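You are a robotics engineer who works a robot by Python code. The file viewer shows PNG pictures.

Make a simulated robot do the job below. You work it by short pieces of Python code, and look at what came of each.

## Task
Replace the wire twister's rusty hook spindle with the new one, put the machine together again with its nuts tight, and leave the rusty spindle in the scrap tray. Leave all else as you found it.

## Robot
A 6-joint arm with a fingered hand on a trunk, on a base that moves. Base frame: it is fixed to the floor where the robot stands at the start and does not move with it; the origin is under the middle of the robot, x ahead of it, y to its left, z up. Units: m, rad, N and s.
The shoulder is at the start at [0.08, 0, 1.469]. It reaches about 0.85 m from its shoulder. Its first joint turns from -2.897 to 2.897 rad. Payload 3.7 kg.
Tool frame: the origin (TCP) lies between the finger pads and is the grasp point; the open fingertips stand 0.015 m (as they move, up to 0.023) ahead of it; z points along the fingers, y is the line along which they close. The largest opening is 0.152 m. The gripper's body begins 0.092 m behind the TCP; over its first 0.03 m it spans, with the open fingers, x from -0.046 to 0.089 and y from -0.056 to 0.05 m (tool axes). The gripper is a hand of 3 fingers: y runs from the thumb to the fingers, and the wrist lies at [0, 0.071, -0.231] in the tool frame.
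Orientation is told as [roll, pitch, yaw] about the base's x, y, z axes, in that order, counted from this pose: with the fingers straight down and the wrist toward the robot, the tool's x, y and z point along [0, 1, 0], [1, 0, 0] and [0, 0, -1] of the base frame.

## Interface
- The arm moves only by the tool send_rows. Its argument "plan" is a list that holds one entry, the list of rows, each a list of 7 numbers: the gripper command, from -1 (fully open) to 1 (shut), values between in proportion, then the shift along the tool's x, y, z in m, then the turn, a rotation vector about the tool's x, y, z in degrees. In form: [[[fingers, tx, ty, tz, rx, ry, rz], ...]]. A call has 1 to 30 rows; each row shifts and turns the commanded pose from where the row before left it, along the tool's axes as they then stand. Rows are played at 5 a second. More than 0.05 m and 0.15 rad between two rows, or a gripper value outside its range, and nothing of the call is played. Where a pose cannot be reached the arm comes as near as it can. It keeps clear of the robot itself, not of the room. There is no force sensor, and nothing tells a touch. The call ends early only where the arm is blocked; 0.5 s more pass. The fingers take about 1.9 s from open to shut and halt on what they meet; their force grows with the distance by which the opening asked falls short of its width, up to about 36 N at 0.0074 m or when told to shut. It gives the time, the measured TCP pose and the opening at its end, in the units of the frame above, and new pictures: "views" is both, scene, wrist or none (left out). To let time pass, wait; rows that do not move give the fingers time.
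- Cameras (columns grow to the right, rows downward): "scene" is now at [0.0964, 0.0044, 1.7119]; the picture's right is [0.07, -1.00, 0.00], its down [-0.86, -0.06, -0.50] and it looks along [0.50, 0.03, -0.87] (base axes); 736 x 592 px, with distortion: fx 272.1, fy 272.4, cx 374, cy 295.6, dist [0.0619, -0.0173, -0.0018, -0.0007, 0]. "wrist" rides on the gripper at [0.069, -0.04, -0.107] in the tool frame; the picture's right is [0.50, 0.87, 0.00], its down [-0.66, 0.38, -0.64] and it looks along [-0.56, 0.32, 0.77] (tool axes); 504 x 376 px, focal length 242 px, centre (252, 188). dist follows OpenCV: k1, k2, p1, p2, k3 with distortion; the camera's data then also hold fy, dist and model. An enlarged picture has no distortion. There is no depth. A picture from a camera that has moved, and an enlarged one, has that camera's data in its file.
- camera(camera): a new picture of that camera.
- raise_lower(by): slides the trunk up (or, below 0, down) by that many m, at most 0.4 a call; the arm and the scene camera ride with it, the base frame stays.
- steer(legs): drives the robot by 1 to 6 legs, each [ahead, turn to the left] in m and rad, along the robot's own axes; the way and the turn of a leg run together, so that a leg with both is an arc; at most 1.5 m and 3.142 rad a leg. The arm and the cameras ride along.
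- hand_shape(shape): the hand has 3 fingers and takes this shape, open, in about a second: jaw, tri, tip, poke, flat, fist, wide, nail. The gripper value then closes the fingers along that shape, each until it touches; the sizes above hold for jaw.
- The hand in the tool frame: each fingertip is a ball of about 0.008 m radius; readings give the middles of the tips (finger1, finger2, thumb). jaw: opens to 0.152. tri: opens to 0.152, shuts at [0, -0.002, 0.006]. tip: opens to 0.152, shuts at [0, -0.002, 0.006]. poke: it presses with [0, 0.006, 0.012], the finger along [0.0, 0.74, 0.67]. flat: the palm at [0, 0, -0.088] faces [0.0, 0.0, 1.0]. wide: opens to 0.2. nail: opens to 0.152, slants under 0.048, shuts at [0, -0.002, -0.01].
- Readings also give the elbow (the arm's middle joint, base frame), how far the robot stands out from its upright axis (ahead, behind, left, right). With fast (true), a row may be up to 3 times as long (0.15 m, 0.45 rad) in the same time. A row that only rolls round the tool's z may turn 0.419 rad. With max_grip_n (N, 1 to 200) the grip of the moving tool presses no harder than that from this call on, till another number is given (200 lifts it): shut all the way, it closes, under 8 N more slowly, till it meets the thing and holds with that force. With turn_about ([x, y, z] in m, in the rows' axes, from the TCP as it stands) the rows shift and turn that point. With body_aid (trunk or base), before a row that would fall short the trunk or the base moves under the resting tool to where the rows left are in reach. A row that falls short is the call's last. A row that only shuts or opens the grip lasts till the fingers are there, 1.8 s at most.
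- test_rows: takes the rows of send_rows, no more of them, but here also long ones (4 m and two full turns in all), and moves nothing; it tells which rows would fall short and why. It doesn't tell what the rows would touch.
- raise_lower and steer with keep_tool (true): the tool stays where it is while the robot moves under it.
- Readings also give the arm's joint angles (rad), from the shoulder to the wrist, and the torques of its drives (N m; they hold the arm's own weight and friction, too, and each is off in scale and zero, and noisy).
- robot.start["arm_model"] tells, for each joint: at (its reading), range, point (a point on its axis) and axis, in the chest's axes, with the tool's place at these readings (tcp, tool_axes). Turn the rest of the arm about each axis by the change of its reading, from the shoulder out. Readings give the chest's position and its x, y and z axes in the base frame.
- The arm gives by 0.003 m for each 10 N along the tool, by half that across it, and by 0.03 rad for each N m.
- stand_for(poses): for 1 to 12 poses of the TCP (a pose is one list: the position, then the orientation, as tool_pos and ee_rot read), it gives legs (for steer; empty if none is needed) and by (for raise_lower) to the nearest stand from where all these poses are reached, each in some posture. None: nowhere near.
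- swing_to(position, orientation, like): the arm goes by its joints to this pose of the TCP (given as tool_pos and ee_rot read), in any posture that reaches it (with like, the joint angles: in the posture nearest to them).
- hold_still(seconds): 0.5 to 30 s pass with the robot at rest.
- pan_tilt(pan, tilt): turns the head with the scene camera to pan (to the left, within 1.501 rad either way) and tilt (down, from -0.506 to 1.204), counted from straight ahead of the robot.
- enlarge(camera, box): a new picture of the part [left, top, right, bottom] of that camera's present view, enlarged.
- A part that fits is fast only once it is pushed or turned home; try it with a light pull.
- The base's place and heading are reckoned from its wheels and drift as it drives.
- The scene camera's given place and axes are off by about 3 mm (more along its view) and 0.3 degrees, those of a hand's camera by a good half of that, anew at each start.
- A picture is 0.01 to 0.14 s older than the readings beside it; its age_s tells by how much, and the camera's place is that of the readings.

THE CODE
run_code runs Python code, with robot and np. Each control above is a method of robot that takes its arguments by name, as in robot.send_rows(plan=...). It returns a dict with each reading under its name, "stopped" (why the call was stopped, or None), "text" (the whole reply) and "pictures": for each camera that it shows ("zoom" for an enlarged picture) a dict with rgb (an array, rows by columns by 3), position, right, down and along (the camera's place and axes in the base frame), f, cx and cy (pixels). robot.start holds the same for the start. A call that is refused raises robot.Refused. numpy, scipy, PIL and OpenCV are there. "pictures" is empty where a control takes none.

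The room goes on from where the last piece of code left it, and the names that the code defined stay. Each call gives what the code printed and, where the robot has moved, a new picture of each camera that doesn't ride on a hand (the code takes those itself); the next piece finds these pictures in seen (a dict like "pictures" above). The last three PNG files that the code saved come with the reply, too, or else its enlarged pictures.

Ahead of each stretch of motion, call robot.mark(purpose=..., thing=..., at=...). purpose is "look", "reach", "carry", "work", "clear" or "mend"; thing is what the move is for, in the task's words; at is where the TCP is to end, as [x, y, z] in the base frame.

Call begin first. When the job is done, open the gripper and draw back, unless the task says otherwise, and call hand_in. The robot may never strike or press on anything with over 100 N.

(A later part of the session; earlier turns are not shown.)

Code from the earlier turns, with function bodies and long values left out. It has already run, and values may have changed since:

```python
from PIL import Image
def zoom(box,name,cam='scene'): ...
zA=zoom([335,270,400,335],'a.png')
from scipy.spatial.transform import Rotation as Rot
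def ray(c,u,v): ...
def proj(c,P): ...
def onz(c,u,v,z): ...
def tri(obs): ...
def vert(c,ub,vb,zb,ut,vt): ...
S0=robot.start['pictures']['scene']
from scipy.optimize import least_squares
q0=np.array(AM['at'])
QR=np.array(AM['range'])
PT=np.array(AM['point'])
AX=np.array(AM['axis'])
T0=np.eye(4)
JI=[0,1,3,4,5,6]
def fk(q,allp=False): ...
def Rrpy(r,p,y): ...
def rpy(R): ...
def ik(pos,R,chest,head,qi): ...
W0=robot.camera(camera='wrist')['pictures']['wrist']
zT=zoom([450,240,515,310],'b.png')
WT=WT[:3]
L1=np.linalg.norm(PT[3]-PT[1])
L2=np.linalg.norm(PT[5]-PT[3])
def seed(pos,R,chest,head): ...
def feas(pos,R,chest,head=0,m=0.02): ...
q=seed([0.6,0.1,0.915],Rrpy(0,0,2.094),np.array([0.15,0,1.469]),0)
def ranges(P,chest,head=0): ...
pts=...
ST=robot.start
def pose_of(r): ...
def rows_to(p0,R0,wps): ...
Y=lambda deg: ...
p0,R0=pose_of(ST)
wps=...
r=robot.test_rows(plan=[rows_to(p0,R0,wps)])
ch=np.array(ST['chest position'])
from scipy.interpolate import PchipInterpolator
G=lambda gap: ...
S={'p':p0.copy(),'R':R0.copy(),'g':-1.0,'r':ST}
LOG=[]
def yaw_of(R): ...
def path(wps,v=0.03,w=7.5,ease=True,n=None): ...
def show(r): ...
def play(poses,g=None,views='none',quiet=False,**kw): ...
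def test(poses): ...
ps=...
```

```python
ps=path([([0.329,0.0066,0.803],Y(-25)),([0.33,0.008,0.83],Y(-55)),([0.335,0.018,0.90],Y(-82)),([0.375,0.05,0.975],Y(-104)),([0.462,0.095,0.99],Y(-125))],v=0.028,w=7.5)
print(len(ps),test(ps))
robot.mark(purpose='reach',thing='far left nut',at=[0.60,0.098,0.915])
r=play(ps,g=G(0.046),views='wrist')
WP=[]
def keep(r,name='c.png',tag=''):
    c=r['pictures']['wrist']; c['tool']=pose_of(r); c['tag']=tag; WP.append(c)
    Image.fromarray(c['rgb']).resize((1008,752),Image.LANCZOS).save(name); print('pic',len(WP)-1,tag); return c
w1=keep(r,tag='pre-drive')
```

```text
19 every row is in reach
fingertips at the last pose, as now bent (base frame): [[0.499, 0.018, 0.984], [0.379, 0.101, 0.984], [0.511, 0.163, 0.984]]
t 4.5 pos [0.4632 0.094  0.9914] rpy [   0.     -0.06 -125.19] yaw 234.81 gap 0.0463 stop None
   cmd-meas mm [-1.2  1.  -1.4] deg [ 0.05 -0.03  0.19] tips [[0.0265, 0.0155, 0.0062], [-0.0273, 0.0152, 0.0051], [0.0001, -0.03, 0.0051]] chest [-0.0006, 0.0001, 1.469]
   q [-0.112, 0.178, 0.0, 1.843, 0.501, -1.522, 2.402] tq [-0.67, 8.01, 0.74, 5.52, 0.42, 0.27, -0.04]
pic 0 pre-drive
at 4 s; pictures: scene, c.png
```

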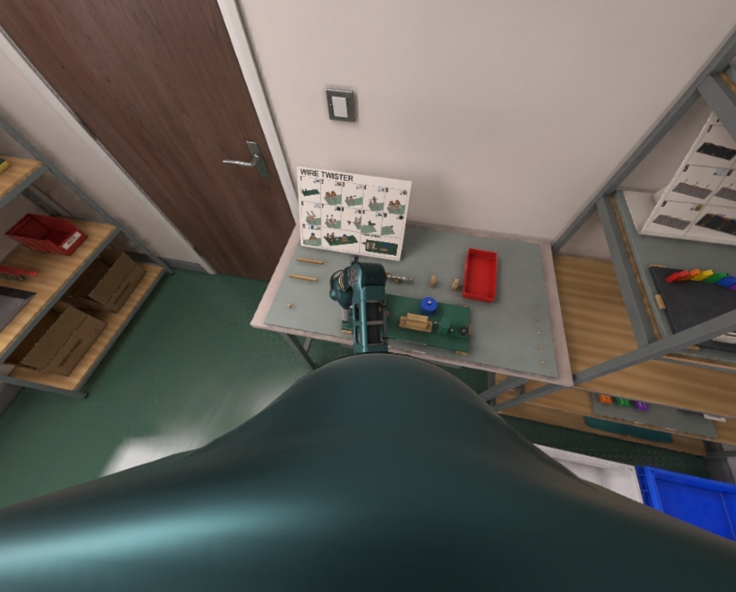

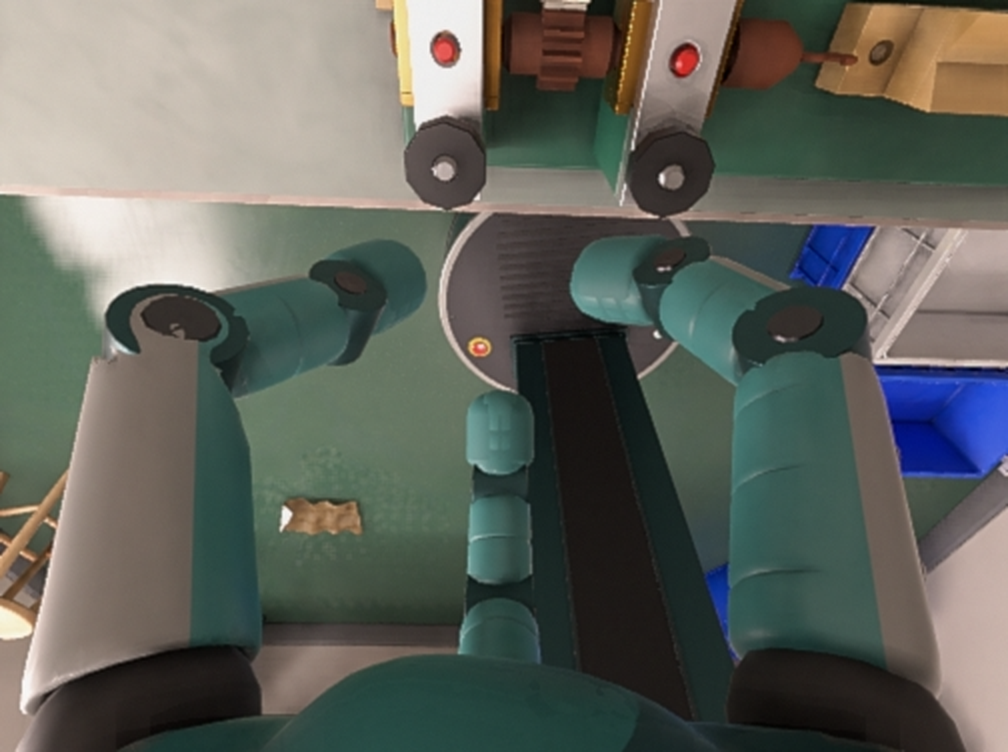

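```python
ZP={}
def wz(box,name,key=None):
    z=zoom(box,name,'wrist'); z['tool']=pose_of(S['r'])
    if key: ZP[key]=z
    print(key,{k:(v if k in('f','cx','cy') else None) for k,v in z.items() if k in('f','cx','cy')})
    big=Image.fromarray(z['rgb']).resize((1008,752),Image.BICUBIC); big.save(name)
    return z
a1=wz([180,0,330,112],'a.png','a1')
a2=wz([290,0,440,112],'b.png','a2')
```

```text
a1 {'f': 812.2, 'cx': 241.9, 'cy': 631.1}
a2 {'f': 812.2, 'cx': -127.4, 'cy': 631.1}
at 4 s; pictures: a.png, b.png
```

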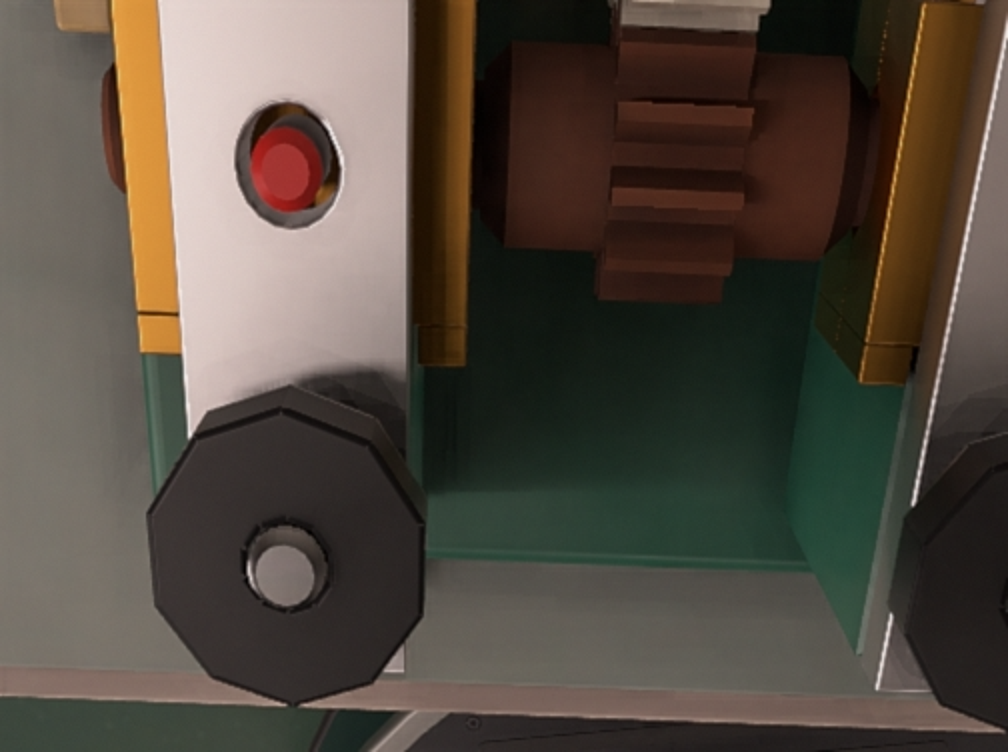

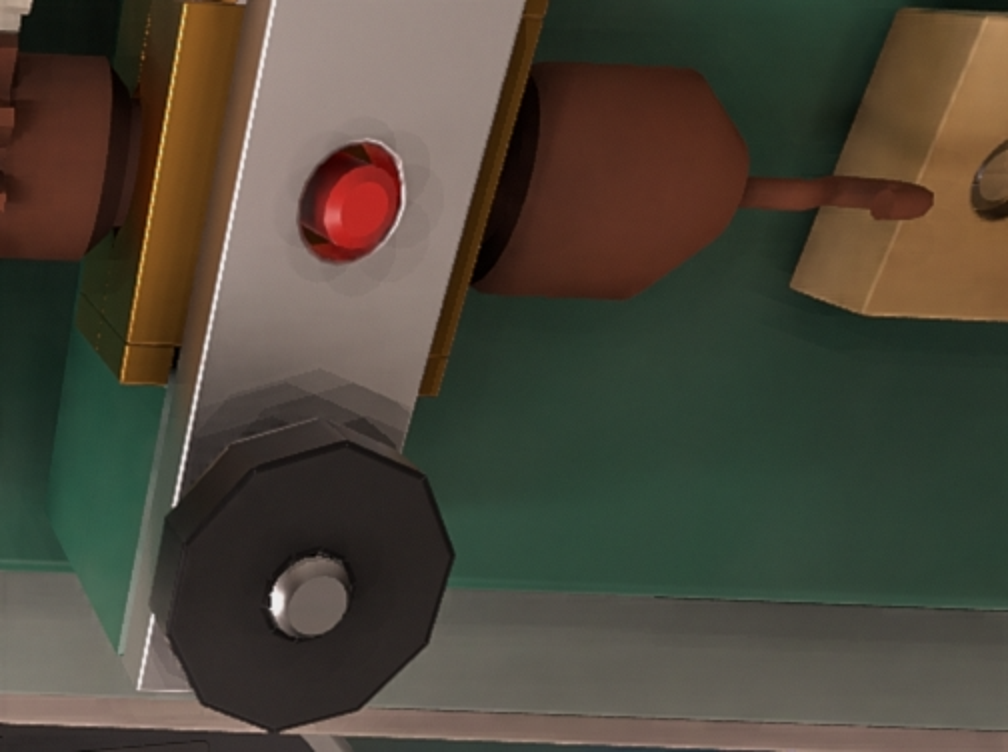

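```python
print('NL stud',tri([(a1,143,288),(zA,196,368)]))
print('NL pin',tri([(a1,143,86.5),(zA,220,310)]))
print('NR pin',tri([(a2,178.5,104),(zA,432,346)]))
print('bar corner',tri([(a1,403/2,671/2),(zA,223,434)]))
print('hook',tri([(a2,925/2,200/2),(zA,623,412)]))
print('flange',tri([(a1,465/2,366/2),(zA,262,378)]))
robot.mark(purpose='reach',thing='far left nut',at=[0.60,0.098,0.915])
r=robot.steer(legs=[[0.135,0.0]]); print(r['text'])
S['r']=r
```

```text
NL stud (array([0.4899, 0.1141, 0.9183]), [0.0006, 0.0006])
NL pin (array([0.5235, 0.1102, 0.9001]), [0.0004, 0.0004])
NR pin (array([0.513 , 0.0294, 0.9023]), [0.0007, 0.0007])
bar corner (array([0.4725, 0.104 , 0.901 ]), [0.0009, 0.0009])
hook (array([ 0.5036, -0.0431,  0.8767]), [0.001, 0.001])
flange (array([0.5022, 0.0936, 0.8882]), [0.0009, 0.0009])
time: 6.4
tool_pos: [0.6004, 0.0956, 0.9903]
ee_rot: [0.0, -0.001, -2.185]
finger_gap: 0.0463
shape: jaw
fingertips: [[0.0265, 0.0155, 0.0062], [-0.0273, 0.0152, 0.0051], [0.0001, -0.03, 0.0051]]
joint angles: [-0.11, 0.176, 0.0, 1.845, 0.501, -1.524, 2.402]
joint torques: [-0.29, 8.67, 0.86, 5.24, 0.39, 0.26, -0.05]
elbow: [0.312, 0.0106, 1.1359]
trunk travel left (down, up): [-0.829, 0.011]
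robot x, y, heading: [0.1312, -0.0, -0.002]
stands out: [0.574, 0.268, 0.304, 0.304]
chest position: [0.1363, 0.0009, 1.4688]
chest axes: [[1.0, -0.0002, -0.0003], [0.0002, 1.0, 0.0], [0.0003, 0.0, 1.0]]
head pan, tilt: [0.066, 1.049]
at 6 s; pictures: scene
```

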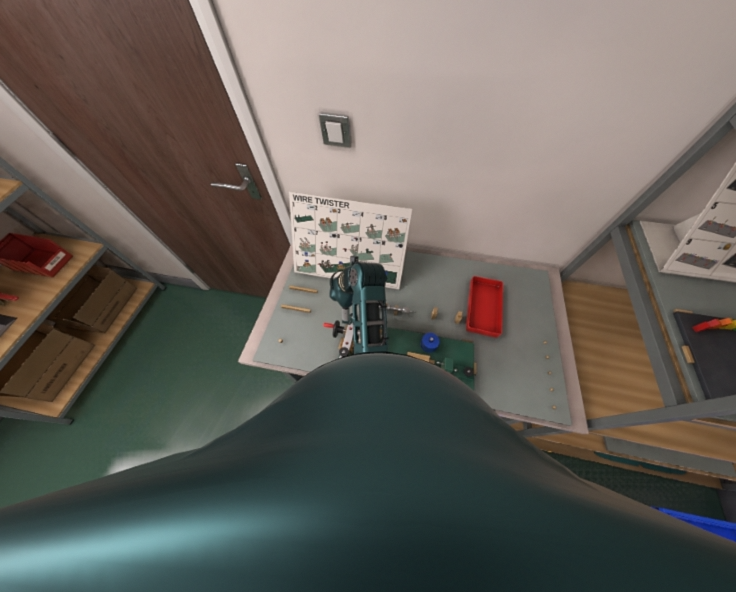

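```python
S1=seen['scene']
r=robot.camera(camera='wrist'); print(r.keys())
def snap(name='c.png',tag=''):
    c=robot.camera(camera='wrist')['pictures']['wrist']; c['tool']=pose_of(S['r']); c['tag']=tag; WP.append(c)
    Image.fromarray(c['rgb']).resize((1008,752),Image.LANCZOS).save(name); print('pic',len(WP)-1,tag); return c
w2=snap('c.png','above FL')
b1=wz([170,20,320,132],'a.png','b1')
b2=wz([200,130,330,227],'b.png','b2')
```

```text
dict_keys(['stopped', 'text', 'taken', 'pictures'])
pic 1 above FL
b1 {'f': 812.2, 'cx': 275.5, 'cy': 564.0}
b2 {'f': 937.8, 'cx': 201.6, 'cy': 224.8}
at 6 s; pictures: c.png, a.png, b.png
```

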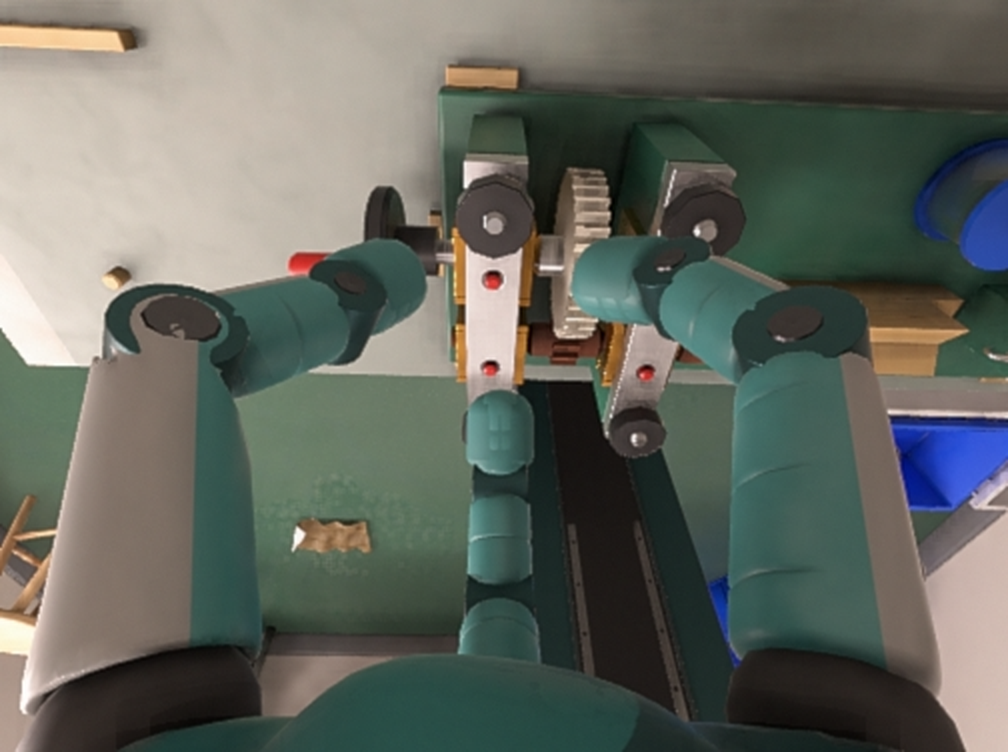

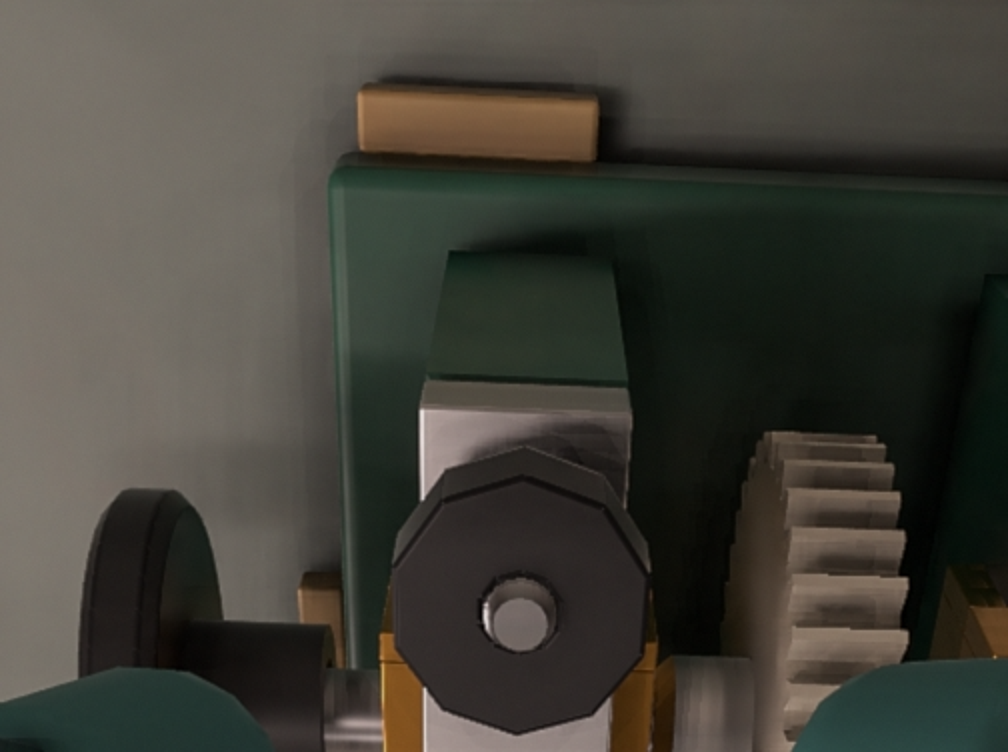

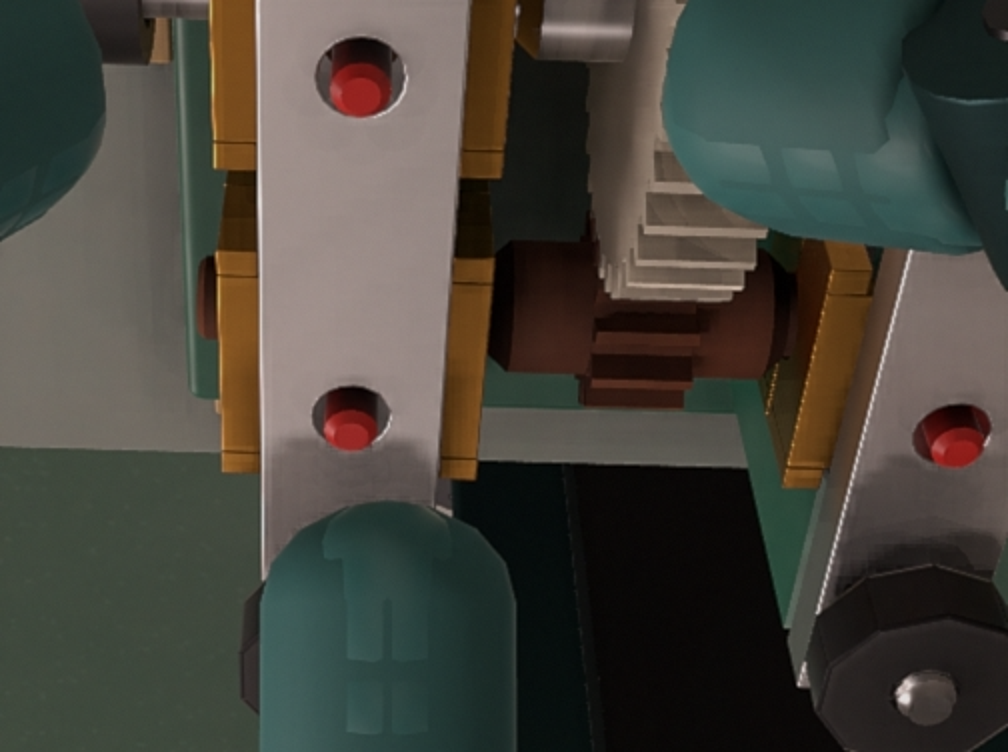

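```python
print('NL pin',tri([(a1,143,86.5),(b2,175.5,215.5)]))
print('NR pin',tri([(a2,178.5,104),(b2,476.5,224.5)]))
print('NR stud',tri([(a2,159.5,302.5),(b2,463.5,352)]))
print('FL stud',tri([(b1,259.5,310.5),(zA,268,100)]))
print('FL pin',tri([(b2,180,46),(zA,251,195)]))
print('bar corner',tri([(a2,139/2,688/2),(b2,799/2,686/2)]))
for z in (0.912,0.914,0.916):
    V=np.array([onz(b1,u/2,v/2,z) for u,v in [(525,476),(602,497),(648,569),(642,652),(593,713),(517,734),(442,710),(396,648),(393,565),(444,497)]])
    print(z,V.mean(0),np.linalg.norm(V-V.mean(0),axis=1).mean())
print('nut side',vert(b1,525/2,476/2,0.914,526/2,446/2))
print('bar end',vert(b1,526/2,409/2,0.900,526/2,384/2))
print('ped',vert(b1,530/2,254/2,0.828,526/2,409/2))
print([onz(b1,u/2,v/2,0.900) for u,v in [(421,407),(632,412)]])
print([onz(b1,259.5,310.5,z) for z in (0.917,0.919,0.921)])
print([onz(w2,705/2,231/2,z) for z in (0.917,0.919,0.921)])
```

```text
NL pin (array([0.5244, 0.1087, 0.9087]), [0.0009, 0.0009])
NR pin (array([0.5142, 0.0302, 0.9085]), [0.0005, 0.0005])
NR stud (array([0.4808, 0.0335, 0.9228]), [0.0003, 0.0003])
FL stud (array([0.6046, 0.0981, 0.9201]), [0.0007, 0.0007])
FL pin (array([0.5712, 0.1023, 0.9046]), [0.0005, 0.0005])
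bar corner (array([0.4667, 0.0477, 0.9052]), [0.0007, 0.0007])
0.912 [0.6026 0.0976 0.912 ] 0.015573369959608374
0.914 [0.6034 0.0975 0.914 ] 0.015404277994791776
0.916 [0.6042 0.0974 0.916 ] 0.015235186029975176
nut side (array([0.6184, 0.0954, 0.914 ]), array([0.6184, 0.0954, 0.9038]))
bar end (array([0.6213, 0.0951, 0.9   ]), array([0.6213, 0.0952, 0.8902]))
ped (array([0.6223, 0.0951, 0.828 ]), array([0.6223, 0.095 , 0.9035]))
[array([0.6226, 0.1071, 0.9   ]), array([0.6199, 0.083 , 0.9   ])]
[array([0.6033, 0.0976, 0.917 ]), array([0.6042, 0.0975, 0.919 ]), array([0.605 , 0.0974, 0.921 ])]
[array([0.5935, 0.0167, 0.917 ]), array([0.5945, 0.0175, 0.919 ]), array([0.5954, 0.0183, 0.921 ])]
at 6 s; pictures: none, as the robot has not moved
```

```python
from PIL import ImageDraw
def overlay(c,name,pts=(),balls=(),lines=(),k=2):
    im=Image.fromarray(c['rgb']).resize((c['rgb'].shape[1]*k,c['rgb'].shape[0]*k),Image.BICUBIC); d=ImageDraw.Draw(im)
    for P in pts:
        u,v=proj(c,P)[0]*k; d.line([u-6,v,u+6,v],fill=(0,255,0)); d.line([u,v-6,u,v+6],fill=(0,255,0))
    for P,rad in balls:
        u,v=proj(c,P)[0]*k; rr=rad/((np.array(P)-c['position'])@c['along'])*c['f']*k; d.ellipse([u-rr,v-rr,u+rr,v+rr],outline=(255,255,0))
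    for L in lines:
        uv=proj(c,L)*k; d.line([tuple(x) for x in uv],fill=(0,255,255))
    im.save(name)
def tipsW(r):
    p,R=pose_of(r); return [p+R@np.array(t) for t in r['fingertips']]
b3=wz([160,100,350,250],'a.png','b3')
overlay(b3,'a.png',pts=tipsW(S['r']),balls=[(t,0.008) for t in tipsW(S['r'])])
p,R=pose_of(S['r'])
print(R.T@(b3['position']-p),R.T@b3['right'],R.T@b3['down'],R.T@b3['along'])
p,R=w1['tool']
print(R.T@(w1['position']-p),R.T@w1['right'],R.T@w1['down'],R.T@w1['along'])
p,R=pose_of(ST)
print(R.T@(W0['position']-p),R.T@W0['right'],R.T@W0['down'],R.T@W0['along'])
```

```text
b3 {'f': 606.5, 'cx': 244.5, 'cy': 220.6}
[ 0.0678 -0.038  -0.1059] [ 0.5008  0.8656 -0.0018] [-0.6634  0.3823 -0.6433] [-0.5561  0.3232  0.7656]
[ 0.0683 -0.0423 -0.1062] [ 0.4995  0.8662 -0.0028] [-0.6634  0.3805 -0.6441] [-0.5569  0.3237  0.7649]
[ 0.0686 -0.0378 -0.107 ] [ 0.4991  0.8666 -0.0008] [-0.6635  0.3815 -0.6436] [-0.5574  0.3217  0.7654]
at 6 s; pictures: a.png
```

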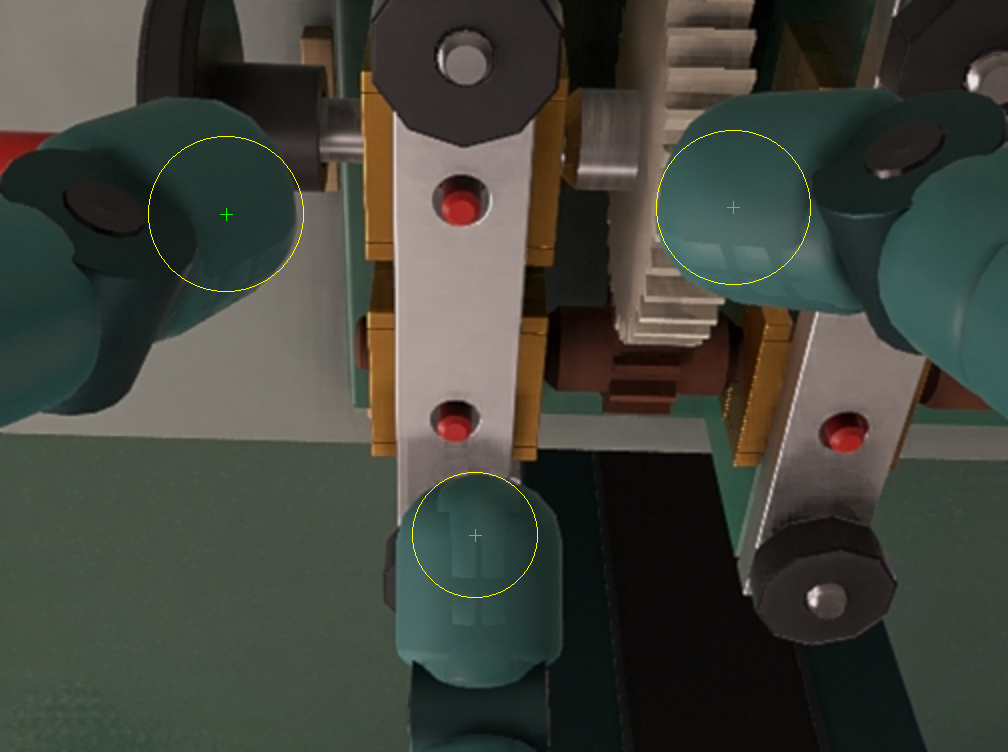

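```python
CH=np.array(S['r']['chest position'])
S['p']=np.array([0.6002,0.0952,0.9908]); S['R']=Y(235.0)
NUT=dict(FL=np.array([0.605,0.0974]),FR=np.array([0.5950,0.0180]),NL=np.array([0.4908,0.1128]),NR=np.array([0.4808,0.0335]))
for n,P in NUT.items(): print(n,ranges([*P,0.92],CH),ranges([*P,0.95],CH))
ps=path([([0.604,0.097,0.96],Y(215)),([0.605,0.0974,0.938],Y(204))],v=0.02)
print(len(ps),test(ps))
r=play(ps,g=G(0.042))
w=snap('c.png','pre FL')
c1=wz([190,90,320,187],'a.png','c1')
```

```text
FL [(78, 186), (202, 310)] [(90, 186), (202, 298)]
FR [(72, 174), (190, 292)] [(82, 174), (190, 282)]
NL [(104, 194), (210, 302)] [(112, 194), (210, 292)]
NR [(90, 180), (194, 284)] [(98, 180), (194, 276)]
6 every row is in reach
fingertips at the last pose, as now bent (base frame): [[0.6, 0.066, 0.932], [0.578, 0.115, 0.932], [0.632, 0.11, 0.932]]
t 8.0 pos [0.6048 0.0979 0.9372] rpy [   0.06   -0.06 -156.25] yaw 203.75 gap 0.0411 stop None
   cmd-meas mm [ 0.2 -0.5  0.8] deg [ 0.08 -0.03  0.25] tips [[0.0248, 0.0142, 0.0059], [-0.0253, 0.0142, 0.0061], [0.0001, -0.0284, 0.0064]] chest [0.1361, 0.0009, 1.4688]
   q [-0.209, 0.099, 0.0, 1.74, 0.143, -1.155, 2.925] tq [-0.74, 7.66, 0.85, 6.01, 0.01, 0.53, -0.06]
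pic 2 pre FL
c1 {'f': 937.8, 'cx': 240.4, 'cy': 379.9}
at 8 s; pictures: scene, c.png, a.png
```

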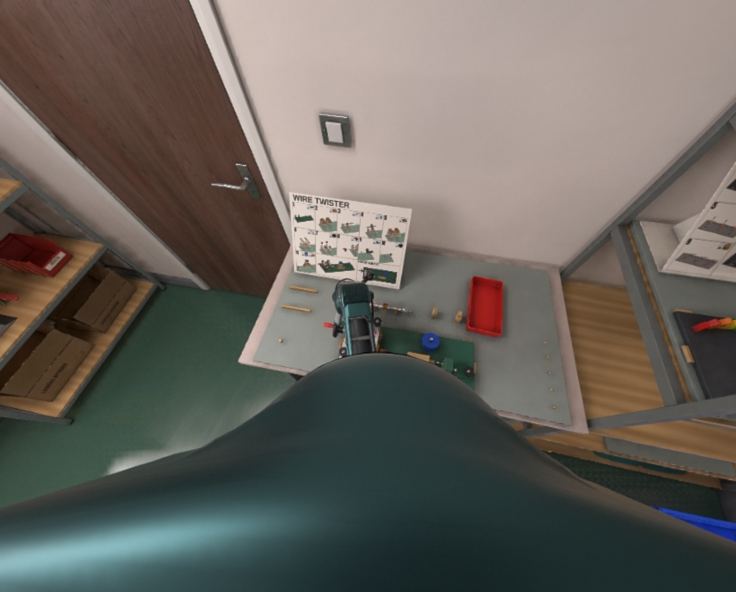

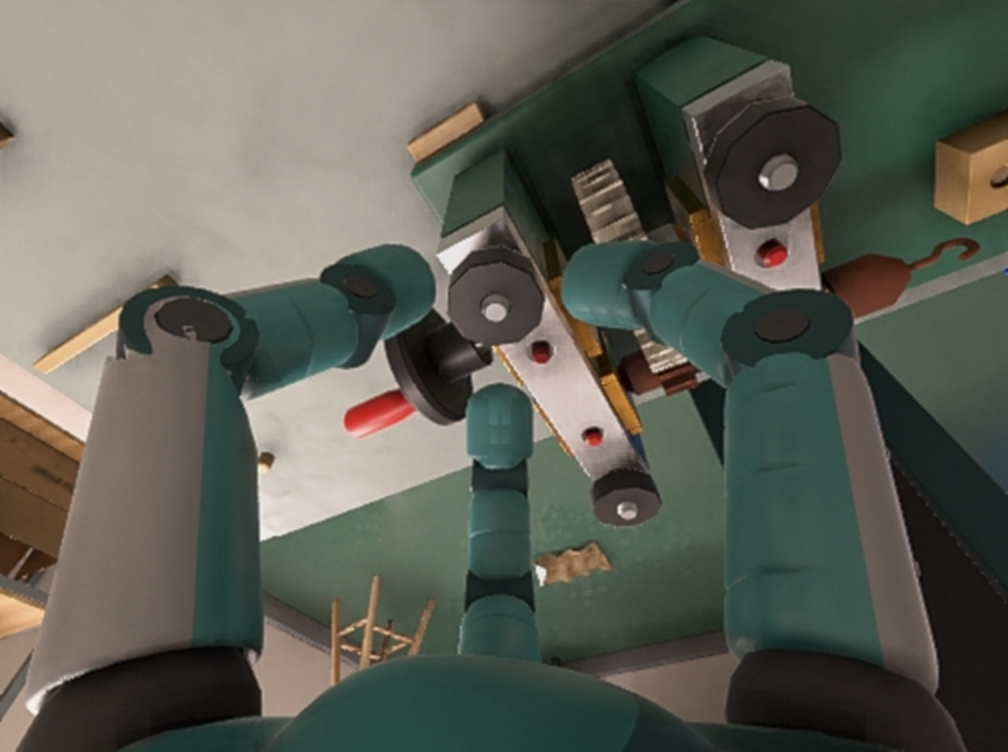

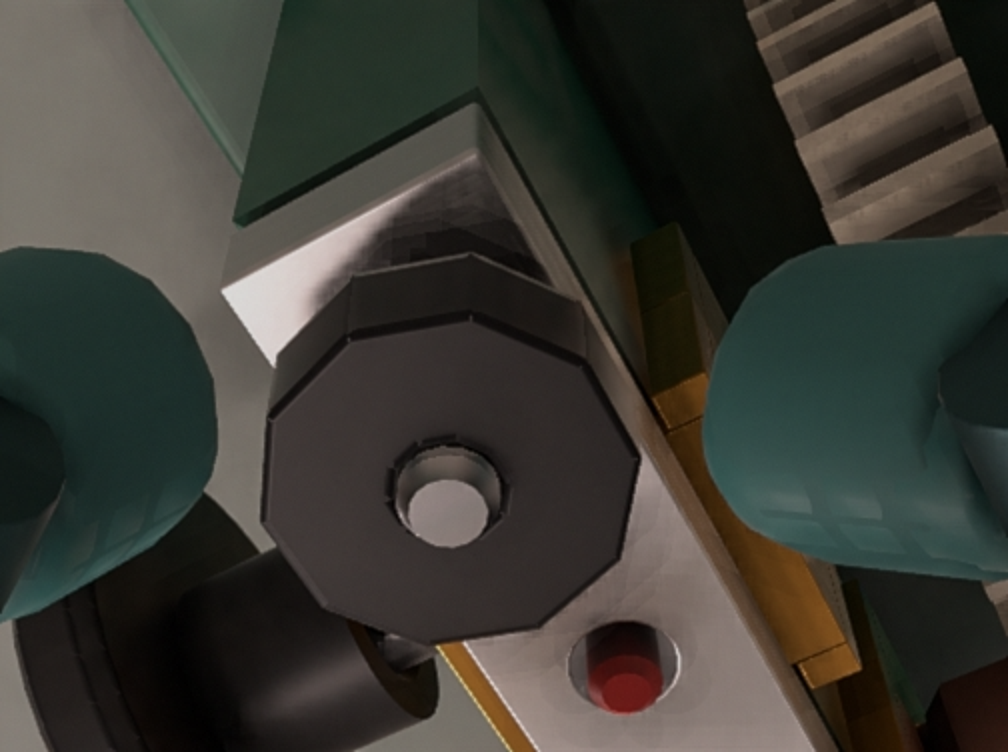

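```python
c2=wz([320,20,470,132],'a.png','c2')
c3=wz([255,190,355,265],'b.png','c3')
c4=wz([370,95,504,195],'c.png','c4')
```

```text
c2 {'f': 812.2, 'cx': -228.1, 'cy': 564.0}
c3 {'f': 1212.9, 'cx': -13.7, 'cy': -10.0}
c4 {'f': 909.7, 'cx': -443.5, 'cy': 349.7}
at 8 s; pictures: a.png, b.png, c.png
```

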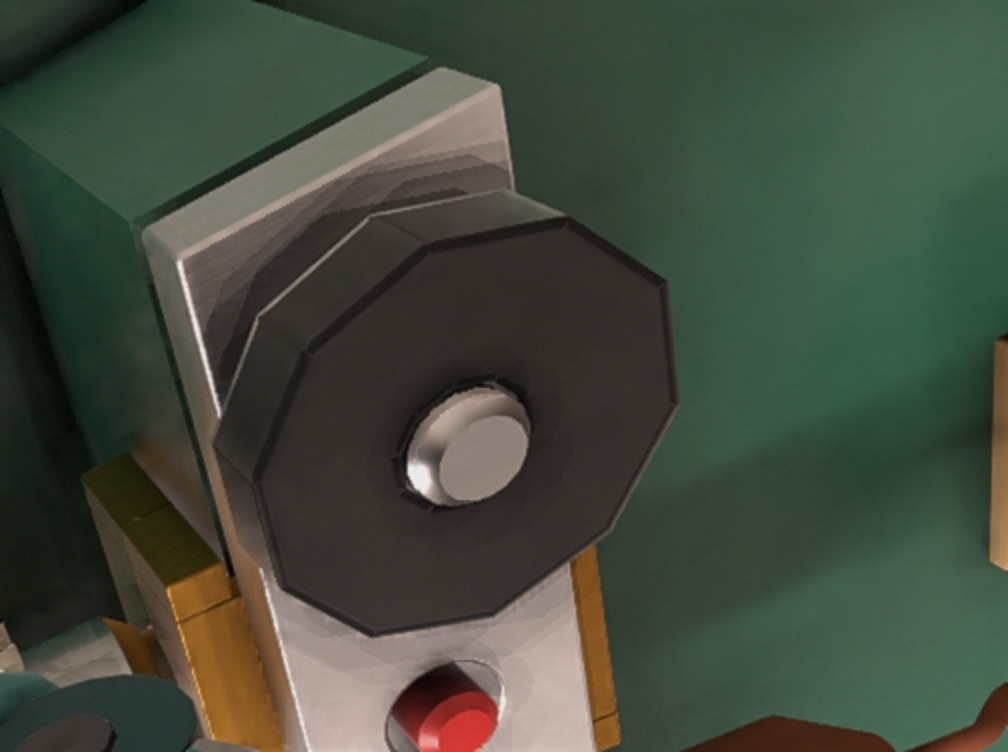

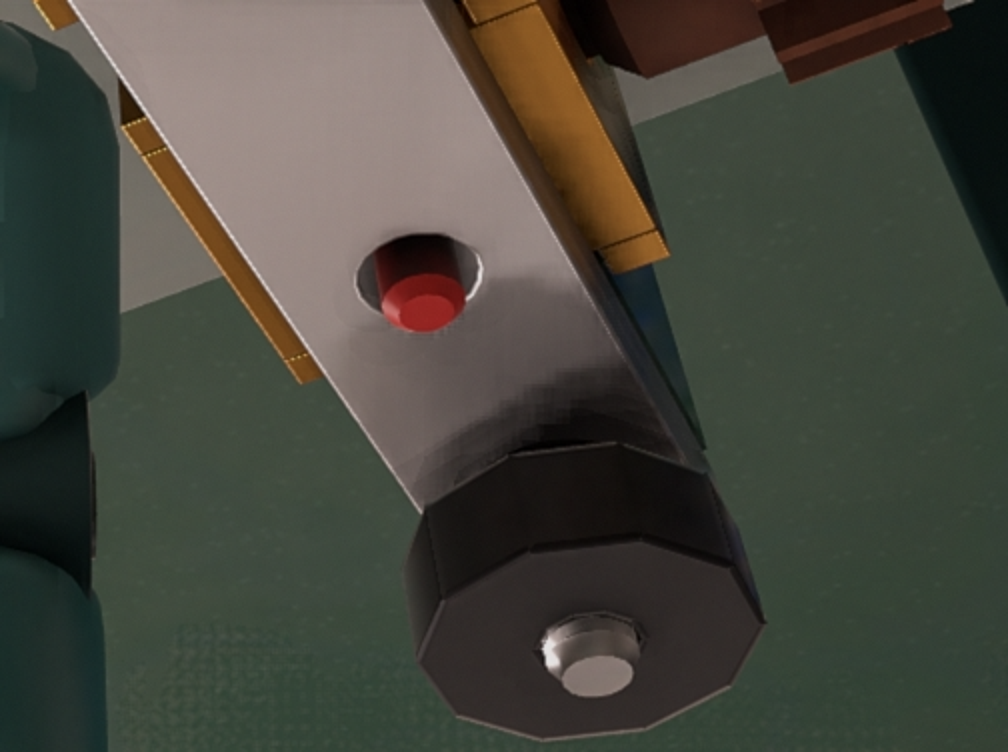

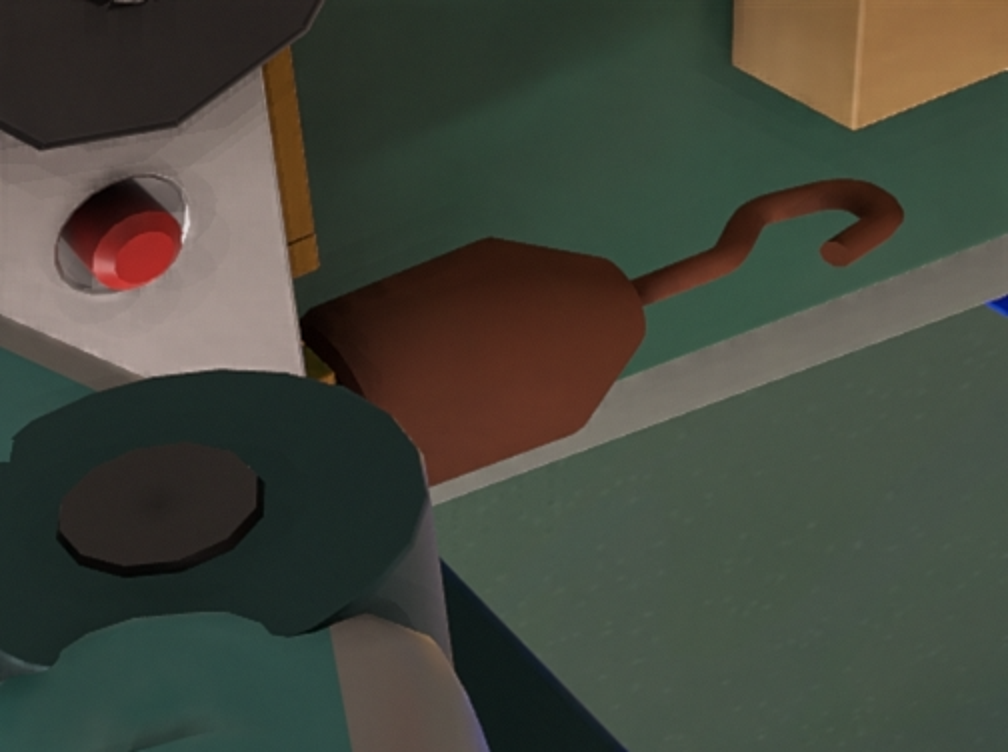

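```python
HE_p=np.array([0.0693,-0.04,-0.107]); s40,c40=np.sin(np.radians(40)),np.cos(np.radians(40)); s60,c60=np.sin(np.radians(60)),0.5
HE_R=np.array([[c60,s60,0],[-c40*s60,c40*c60,-s40],[-s40*s60,s40*c60,c40]]).T   # columns right, down, along
def camR(c): 
    M=np.stack([c['right'],c['down'],c['along']],1);U,_,Vt=np.linalg.svd(M);return U@Vt
def tool_from_cam(c):
    R=camR(c)@HE_R.T; return np.array(c['position'])-R@HE_p,R
def tool_fk(r):
    T=fk(np.array(r['joint angles'])); C=np.array(r['chest axes']).T
    return np.array(r['chest position'])+C@T[:3,3],C@T[:3,:3]
for c,r_ in ((w1,LOG[0]),(w2,None),(w,LOG[1])):
    pc,Rc=tool_from_cam(c); pt,Rt=c['tool']
    print('cam',pc,np.degrees(rpy(Rc)).round(2),'read',pt,np.degrees(rpy(Rt)).round(2), 'fk',None if r_ is None else (tool_fk(r_)[0],np.degrees(rpy(tool_fk(r_)[1])).round(2)))
VIEWS={}
def addview(name,c,cmd,sp=0.0006,sr=0.12):
    pc,Rc=tool_from_cam(c); pt,Rt=c['tool']
    p=0.2*pc+0.45*pt+0.35*np.array(cmd[0]); R=Rot.from_matrix([Rc,Rt,cmd[1]]).mean([0.3,0.45,0.25]).as_matrix()
    VIEWS[name]=dict(p=p,R=R,sp=np.ones(3)*sp,sr=np.ones(3)*np.radians(sr))
addview('V1',w1,([0.4633,0.0944,0.9908],Y(235)));VIEWS['V1']['sp'][:2]=0.002;VIEWS['V1']['sr'][2]=0.004
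addview('V2',w2,([0.6002,0.0952,0.9908],Y(235)))
addview('V3',w,(S['p'],S['R']))
PRI=dict(cx=(0.543,0.01),cy=(0.065,0.01),th=(-0.126,0.05),su=(0.04,0.002),sv=(0.058,0.003),zs=(0.921,0.01),zb=(0.905,0.01),zn=(0.916,0.01),zp=(0.908,0.01),hl=(0.076,0.004),hw=(0.012,0.001),tb=(0.01,0.003),rn=(0.015,0.002),hn=(0.01,0.003),pv=(0.024,0.002))
for k in 'hx hy hz'.split(): PRI[k]=(0,0.0012)
for k in 'ha hb hc'.split(): PRI[k]=(0,0.003)
for k in 'La Lb Ra Rb'.split(): PRI[k]=(0,0.0007)
for k in ('FL','FR','NL','NR'): PRI['pa'+k]=(0,0.0005);PRI['pb'+k]=(0,0.0005);PRI['an'+k]=(0,1.0)
def MW(x,a,b,z):
    c,s=np.cos(x['th']),np.sin(x['th']); return np.array([x['cx']+c*a-s*b,x['cy']+s*a+c*b,z])
sg=lambda k:(1 if k[0]=='F' else -1,1 if k[1]=='L' else -1)
stud=lambda k:(lambda x:MW(x,sg(k)[0]*x['sv'],sg(k)[1]*x['su'],x['zs']))
pin=lambda k:(lambda x:MW(x,sg(k)[0]*x['pv']+x['pa'+k],sg(k)[1]*x['su']+x['pb'+k],x['zp']))
barc=lambda side,ea,eb,low=0:(lambda x:MW(x,ea*x['hl']+x[side+'a'],(1 if side=='L' else -1)*x['su']+eb*x['hw']+x[side+'b'],x['zb']-low*x['tb']))
nutv=lambda k,i,low=0:(lambda x:MW(x,sg(k)[0]*x['sv']+x['rn']*np.cos(x['an'+k]-i*np.pi/5),sg(k)[1]*x['su']+x['rn']*np.sin(x['an'+k]-i*np.pi/5),x['zn']-low*x['hn']))
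OBS=[]
def ob(v,c,u,w_,f,s=1.0): OBS.append((v,c,u/2,w_/2,f,s))
ob('V1',a1,286,576,stud('NL'));ob('V1',a1,286,173,pin('NL'));ob('V1',a2,357,208,pin('NR'));ob('V1',a2,319,605,stud('NR'));ob('V1',a1,403,671,barc('L',-1,-1));ob('V1',a2,139,688,barc('R',-1,1))
ob('V2',b1,519,621,stud('FL'));ob('V2',b1,421,407,barc('L',1,1));ob('V2',b1,632,412,barc('L',1,-1));ob('V2',b2,360,92,pin('FL'));ob('V2',b2,351,431,pin('NL'));ob('V2',b2,953,449,pin('NR'));ob('V2',b2,927,704,stud('NR'));ob('V2',b2,799,686,barc('R',-1,1));ob('V2',w2,705,231,stud('FR'),0.7)
ob('V3',c1,448,513,stud('FL'));ob('V3',c1,625,689,pin('FL'));ob('V3',c1,222,291,barc('L',1,1));ob('V3',c1,478,151,barc('L',1,-1));ob('V3',c1,476,102,barc('L',1,-1,1))
ob('V3',c2,483,458,stud('FR'));ob('V3',c4,144,258,pin('FR'));ob('V3',c2,180,262,barc('R',1,1));ob('V3',c2,499,85,barc('R',1,-1));ob('V3',c2,143,232,barc('R',1,1,1));ob('V3',c2,441,66,barc('R',1,-1,1))
ob('V3',c3,598,676,stud('NL'));ob('V3',c3,427,312,pin('NL'))
for i,(u,v) in enumerate([(525,476),(602,497),(648,569),(642,652),(593,713),(517,734),(442,710),(396,648),(393,565),(444,497)]): ob('V2',b1,u,v,nutv('FL',i),1.5)
for i,(u,v) in enumerate([(349,339),(471,316),(585,362),(640,459),(622,559),(541,627),(430,643),(326,609),(262,523),(268,420)]): ob('V3',c1,u,v,nutv('FL',i),1.5)
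ob('V3',c1,471,253,nutv('FL',1,1));ob('V3',c1,353,276,nutv('FL',0,1));ob('V3',c1,581,302,nutv('FL',2,1))
def cam_of(x,v,vi):
    V=VIEWS[v]; p=V['p']+vi[:3]; R=Rot.from_rotvec(vi[3:]).as_matrix()@V['R']
    return p+R@(HE_p+[x['hx'],x['hy'],x['hz']]),R@HE_R@Rot.from_rotvec([x['ha'],x['hb'],x['hc']]).as_matrix()
def solve(verbose=True):
    ks=list(PRI); vs=list(VIEWS); mu=np.array([PRI[k][0] for k in ks]); sd=np.array([PRI[k][1] for k in ks])
    sv=np.concatenate([np.r_[VIEWS[v]['sp'],VIEWS[v]['sr']] for v in vs])
    def un(y): return dict(zip(ks,mu+sd*y[:len(ks)])),(y[len(ks):]*sv).reshape(-1,6)
    def f(y):
        x,vv=un(y); cams={v:cam_of(x,v,vv[i]) for i,v in enumerate(vs)}; res=[]
        for v,c,u,w_,fn,s in OBS:
            p,R=cams[v]; X=R.T@(fn(x)-p); res+=[(X[0]/X[2]*c['f']+c['cx']-u)/s,(X[1]/X[2]*c['f']+c['cy']-w_)/s]
        return np.r_[y,res]
    n=len(ks)+len(sv); s=least_squares(f,np.zeros(n),loss='soft_l1',f_scale=2.5); x,vv=un(s.x)
    cov=np.linalg.inv(s.jac.T@s.jac); e=np.sqrt(np.diag(cov))[:len(ks)]*sd
    if verbose:
        print(' '.join(f"{k}={x[k]:.4f}({ee*1000:.1f})" for k,ee in zip(ks,e)))
        rr=s.fun[n:].reshape(-1,2); print('rms',np.sqrt((rr**2).mean()),'worst',[(i,rr[i].round(1).tolist()) for i in np.argsort(-np.abs(rr).max(1))[:5]])
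        for v,d in zip(vs,vv): print(v,(d[:3]*1000).round(1),np.degrees(d[3:]).round(2))
    return x,dict(zip(vs,vv))
X,VV=solve()
for k in NUT: print(k,stud(k)(X))
```

```text
cam [0.4634 0.0962 0.9908] [  -0.01   -0.25 -125.22] read [0.4632 0.094  0.9914] [   0.     -0.06 -125.19] fk (array([0.4635, 0.0962, 0.991 ]), array([  -0.04,   -0.14, -125.17]))
cam [0.598  0.0946 0.9893] [   0.02   -0.17 -125.14] read [0.6004 0.0956 0.9903] [   0.     -0.06 -125.19] fk None
cam [0.6044 0.0976 0.9381] [  -0.01   -0.05 -156.28] read [0.6048 0.0979 0.9372] [   0.06   -0.06 -156.25] fk (array([0.604 , 0.0975, 0.9376]), array([   0.04,   -0.02, -156.28]))
cx=0.5452(1.4) cy=0.0644(1.1) th=-0.1288(3.4) su=0.0401(0.4) sv=0.0582(0.5) zs=0.9236(1.8) zb=0.9050(2.0) zn=0.9205(1.8) zp=0.9082(1.9) hl=0.0748(0.7) hw=0.0118(0.1) tb=0.0101(0.3) rn=0.0149(0.2) hn=0.0100(0.3) pv=0.0251(0.4) hx=0.0006(1.0) hy=0.0004(1.0) hz=0.0001(1.2) ha=0.0009(2.2) hb=0.0023(2.7) hc=0.0012(2.8) La=0.0003(0.2) Lb=-0.0001(0.1) Ra=0.0003(0.2) Rb=0.0002(0.2) paFL=0.0001(0.3) pbFL=0.0001(0.2) anFL=0.0091(3.9) paFR=-0.0002(0.3) pbFR=-0.0000(0.2) anFR=0.0000(1000.0) paNL=-0.0001(0.3) pbNL=0.0000(0.2) anNL=0.0000(1000.0) paNR=-0.0001(0.3) pbNR=0.0005(0.2) anNR=-0.0000(1000.0)
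rms 0.6008565125447569 worst [(np.int64(29), [0.4, 2.1]), (np.int64(14), [1.6, 1.2]), (np.int64(22), [-0.3, -1.3]), (np.int64(30), [0.2, 1.3]), (np.int64(4), [1.2, 0.1])]
V1 [ 0.6  0.5 -0.5] [-0.01  0.01 -0.08]
V2 [ 0.3 -0.   0.6] [-0.06  0.   -0.  ]
V3 [-0.4 -0.  -0.1] [-0.01 -0.03  0.03]
FL [0.608  0.0967 0.9236]
FR [0.5977 0.0172 0.9236]
NL [0.4926 0.1117 0.9236]
NR [0.4823 0.0322 0.9236]
at 8 s; pictures: none, as the robot has not moved
```

```python
robot.mark(purpose='reach',thing='far left nut',at=[0.6075,0.0968,0.922])
ps=path([([0.6072,0.0968,0.930],Y(204)),([0.6075,0.0968,0.922],Y(204))],v=0.008,ease=False)
ps+= [ps[-1]]
r=play(ps,g=[G(0.042)]*(len(ps)-1)+[G(0.018)])
w=snap('c.png','grip FL'); wg=w; cmdg=(S['p'].copy(),S['R'].copy())
d1=wz([190,110,320,207],'a.png','d1')
```

```text
t 10.0 pos [0.6063 0.0961 0.9201] rpy [   0.17   -0.06 -156.19] yaw 203.81 gap 0.0274 stop None
   cmd-meas mm [1.2 0.7 1.9] deg [0.18 0.02 0.19] tips [[0.016, 0.0086, 0.0048], [-0.0171, 0.0097, 0.0044], [0.0007, -0.0176, 0.0034]] chest [0.1368, 0.0006, 1.4687]
   q [-0.206, 0.101, 0.0, 1.674, 0.15, -1.093, 2.906] tq [-0.74, 9.02, 0.82, 6.48, 0.64, 0.48, 0.1]
pic 3 grip FL
d1 {'f': 937.8, 'cx': 240.4, 'cy': 302.4}
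at 10 s; pictures: scene, c.png, a.png
```

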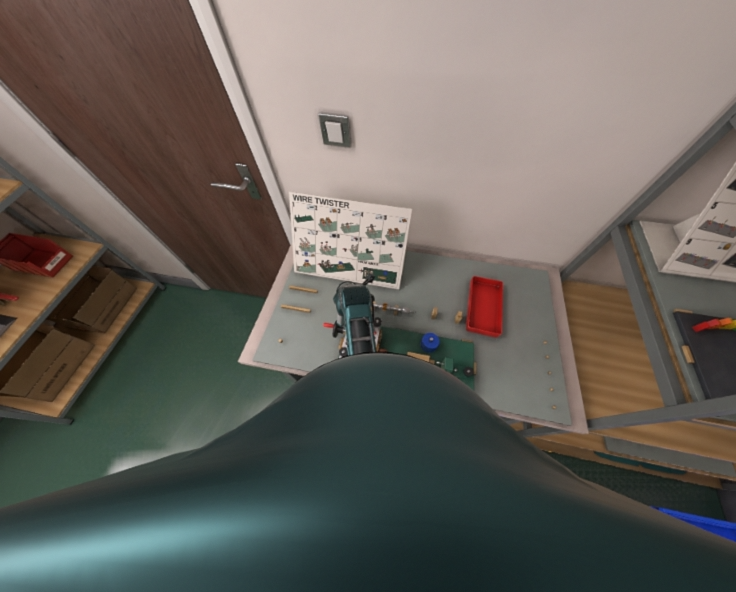

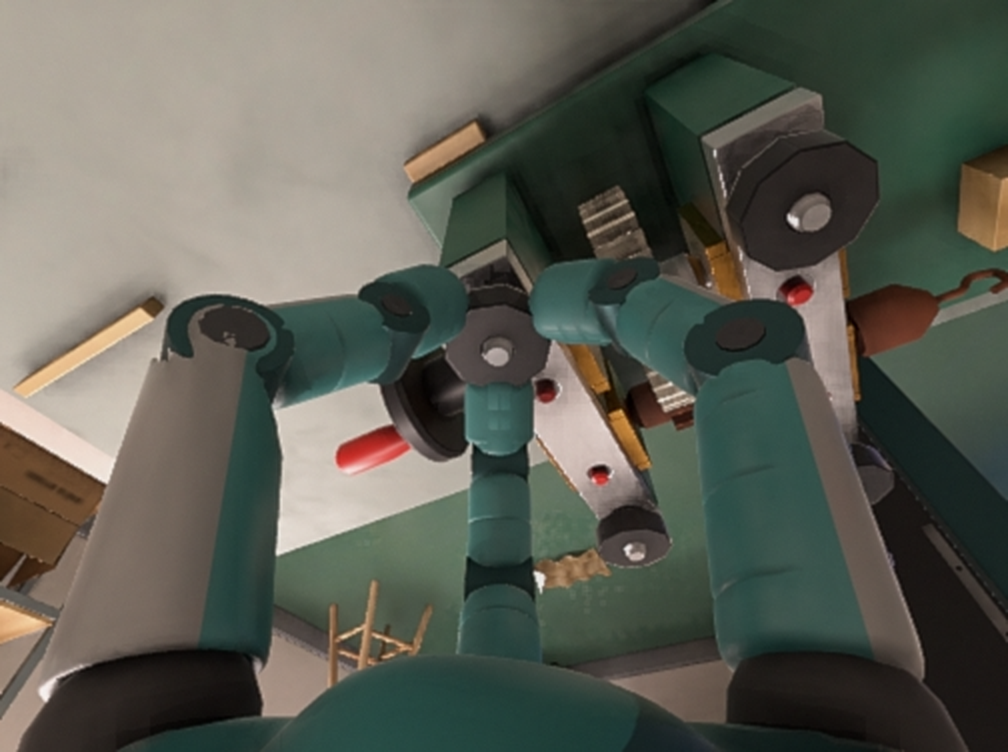

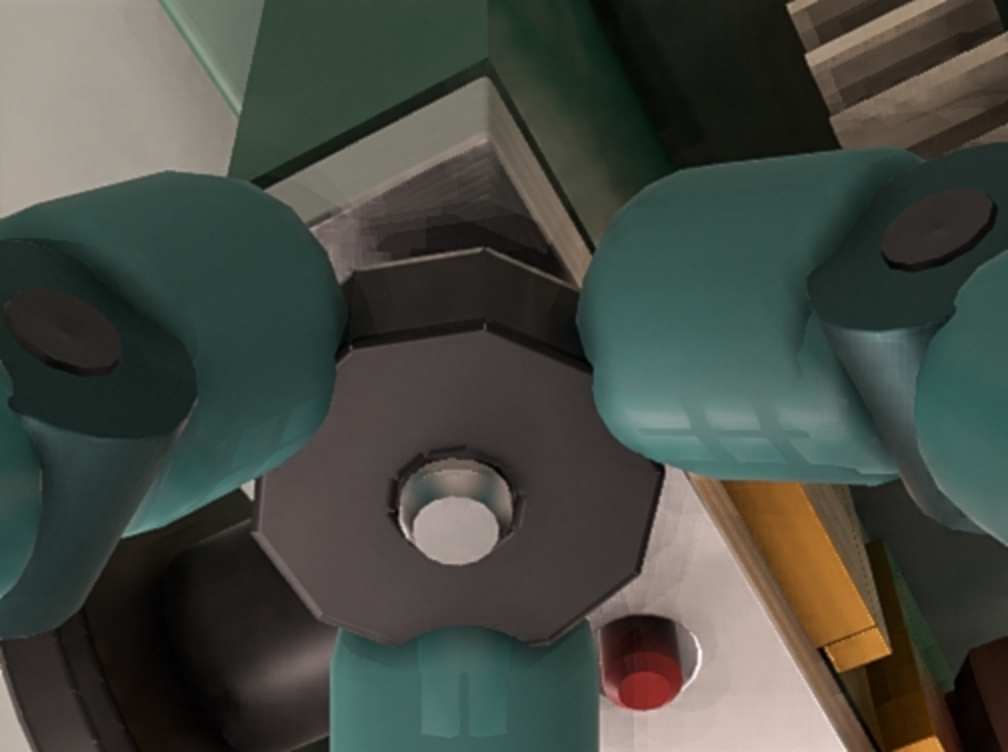

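```python
addview('V4',wg,cmdg,sp=0.0008)
ob('V4',d1,456,530,stud('FL'));ob('V4',d1,648,691,pin('FL'));ob('V4',d1,487,132,barc('L',1,-1));ob('V4',d1,486,75,barc('L',1,-1,1))
ob('V4',wg,813,214,stud('FR'),0.7);ob('V4',wg,634,551,stud('NL'),0.7);ob('V4',wg,600,476,pin('NL'),0.7);ob('V4',wg,799,293,pin('FR'),0.7)
def roll(y1,step=16):
    y0=yaw_of(S['R']); n=max(1,int(np.ceil(abs(y1-y0)/step)))
    return [(S['p'].copy(),Y(y0+(y1-y0)*(i+1)/n)) for i in range(n)]
robot.mark(purpose='work',thing='far left nut',at=[0.6062,0.0965,0.922])
c0=np.array([0.6062,0.0965,0.922])
ps=[(c0,Y(211))]+[(c0,Y(y)) for y in np.linspace(211,304,8)[1:]]
print(test(ps))
r=play(ps)
w=snap('c.png','FL turned'); cmd5=(S['p'].copy(),S['R'].copy()); w5=w
e1=wz([190,110,320,207],'a.png','e1')
```

```text
every row is in reach
fingertips at the last pose, as now bent (base frame): [[0.623, 0.098, 0.917], [0.597, 0.078, 0.917], [0.595, 0.112, 0.918]]
t 12.0 pos [0.6074 0.0976 0.9207] rpy [  0.    -0.17 -56.32] yaw 303.68 gap 0.0274 stop None
   cmd-meas mm [-1.2 -1.1  1.3] deg [0.14 0.1  0.32] tips [[0.016, 0.0086, 0.0048], [-0.0171, 0.0097, 0.0044], [0.0007, -0.0176, 0.0034]] chest [0.1385, 0.0019, 1.4699]
   q [-0.089, 0.405, 0.0, 1.237, 0.648, -1.936, 1.218] tq [-0.33, 10.31, 0.89, 4.5, 0.43, -1.28, 0.21]
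pic 4 FL turned
e1 {'f': 937.8, 'cx': 240.4, 'cy': 302.4}
at 12 s; pictures: scene, c.png, a.png
```

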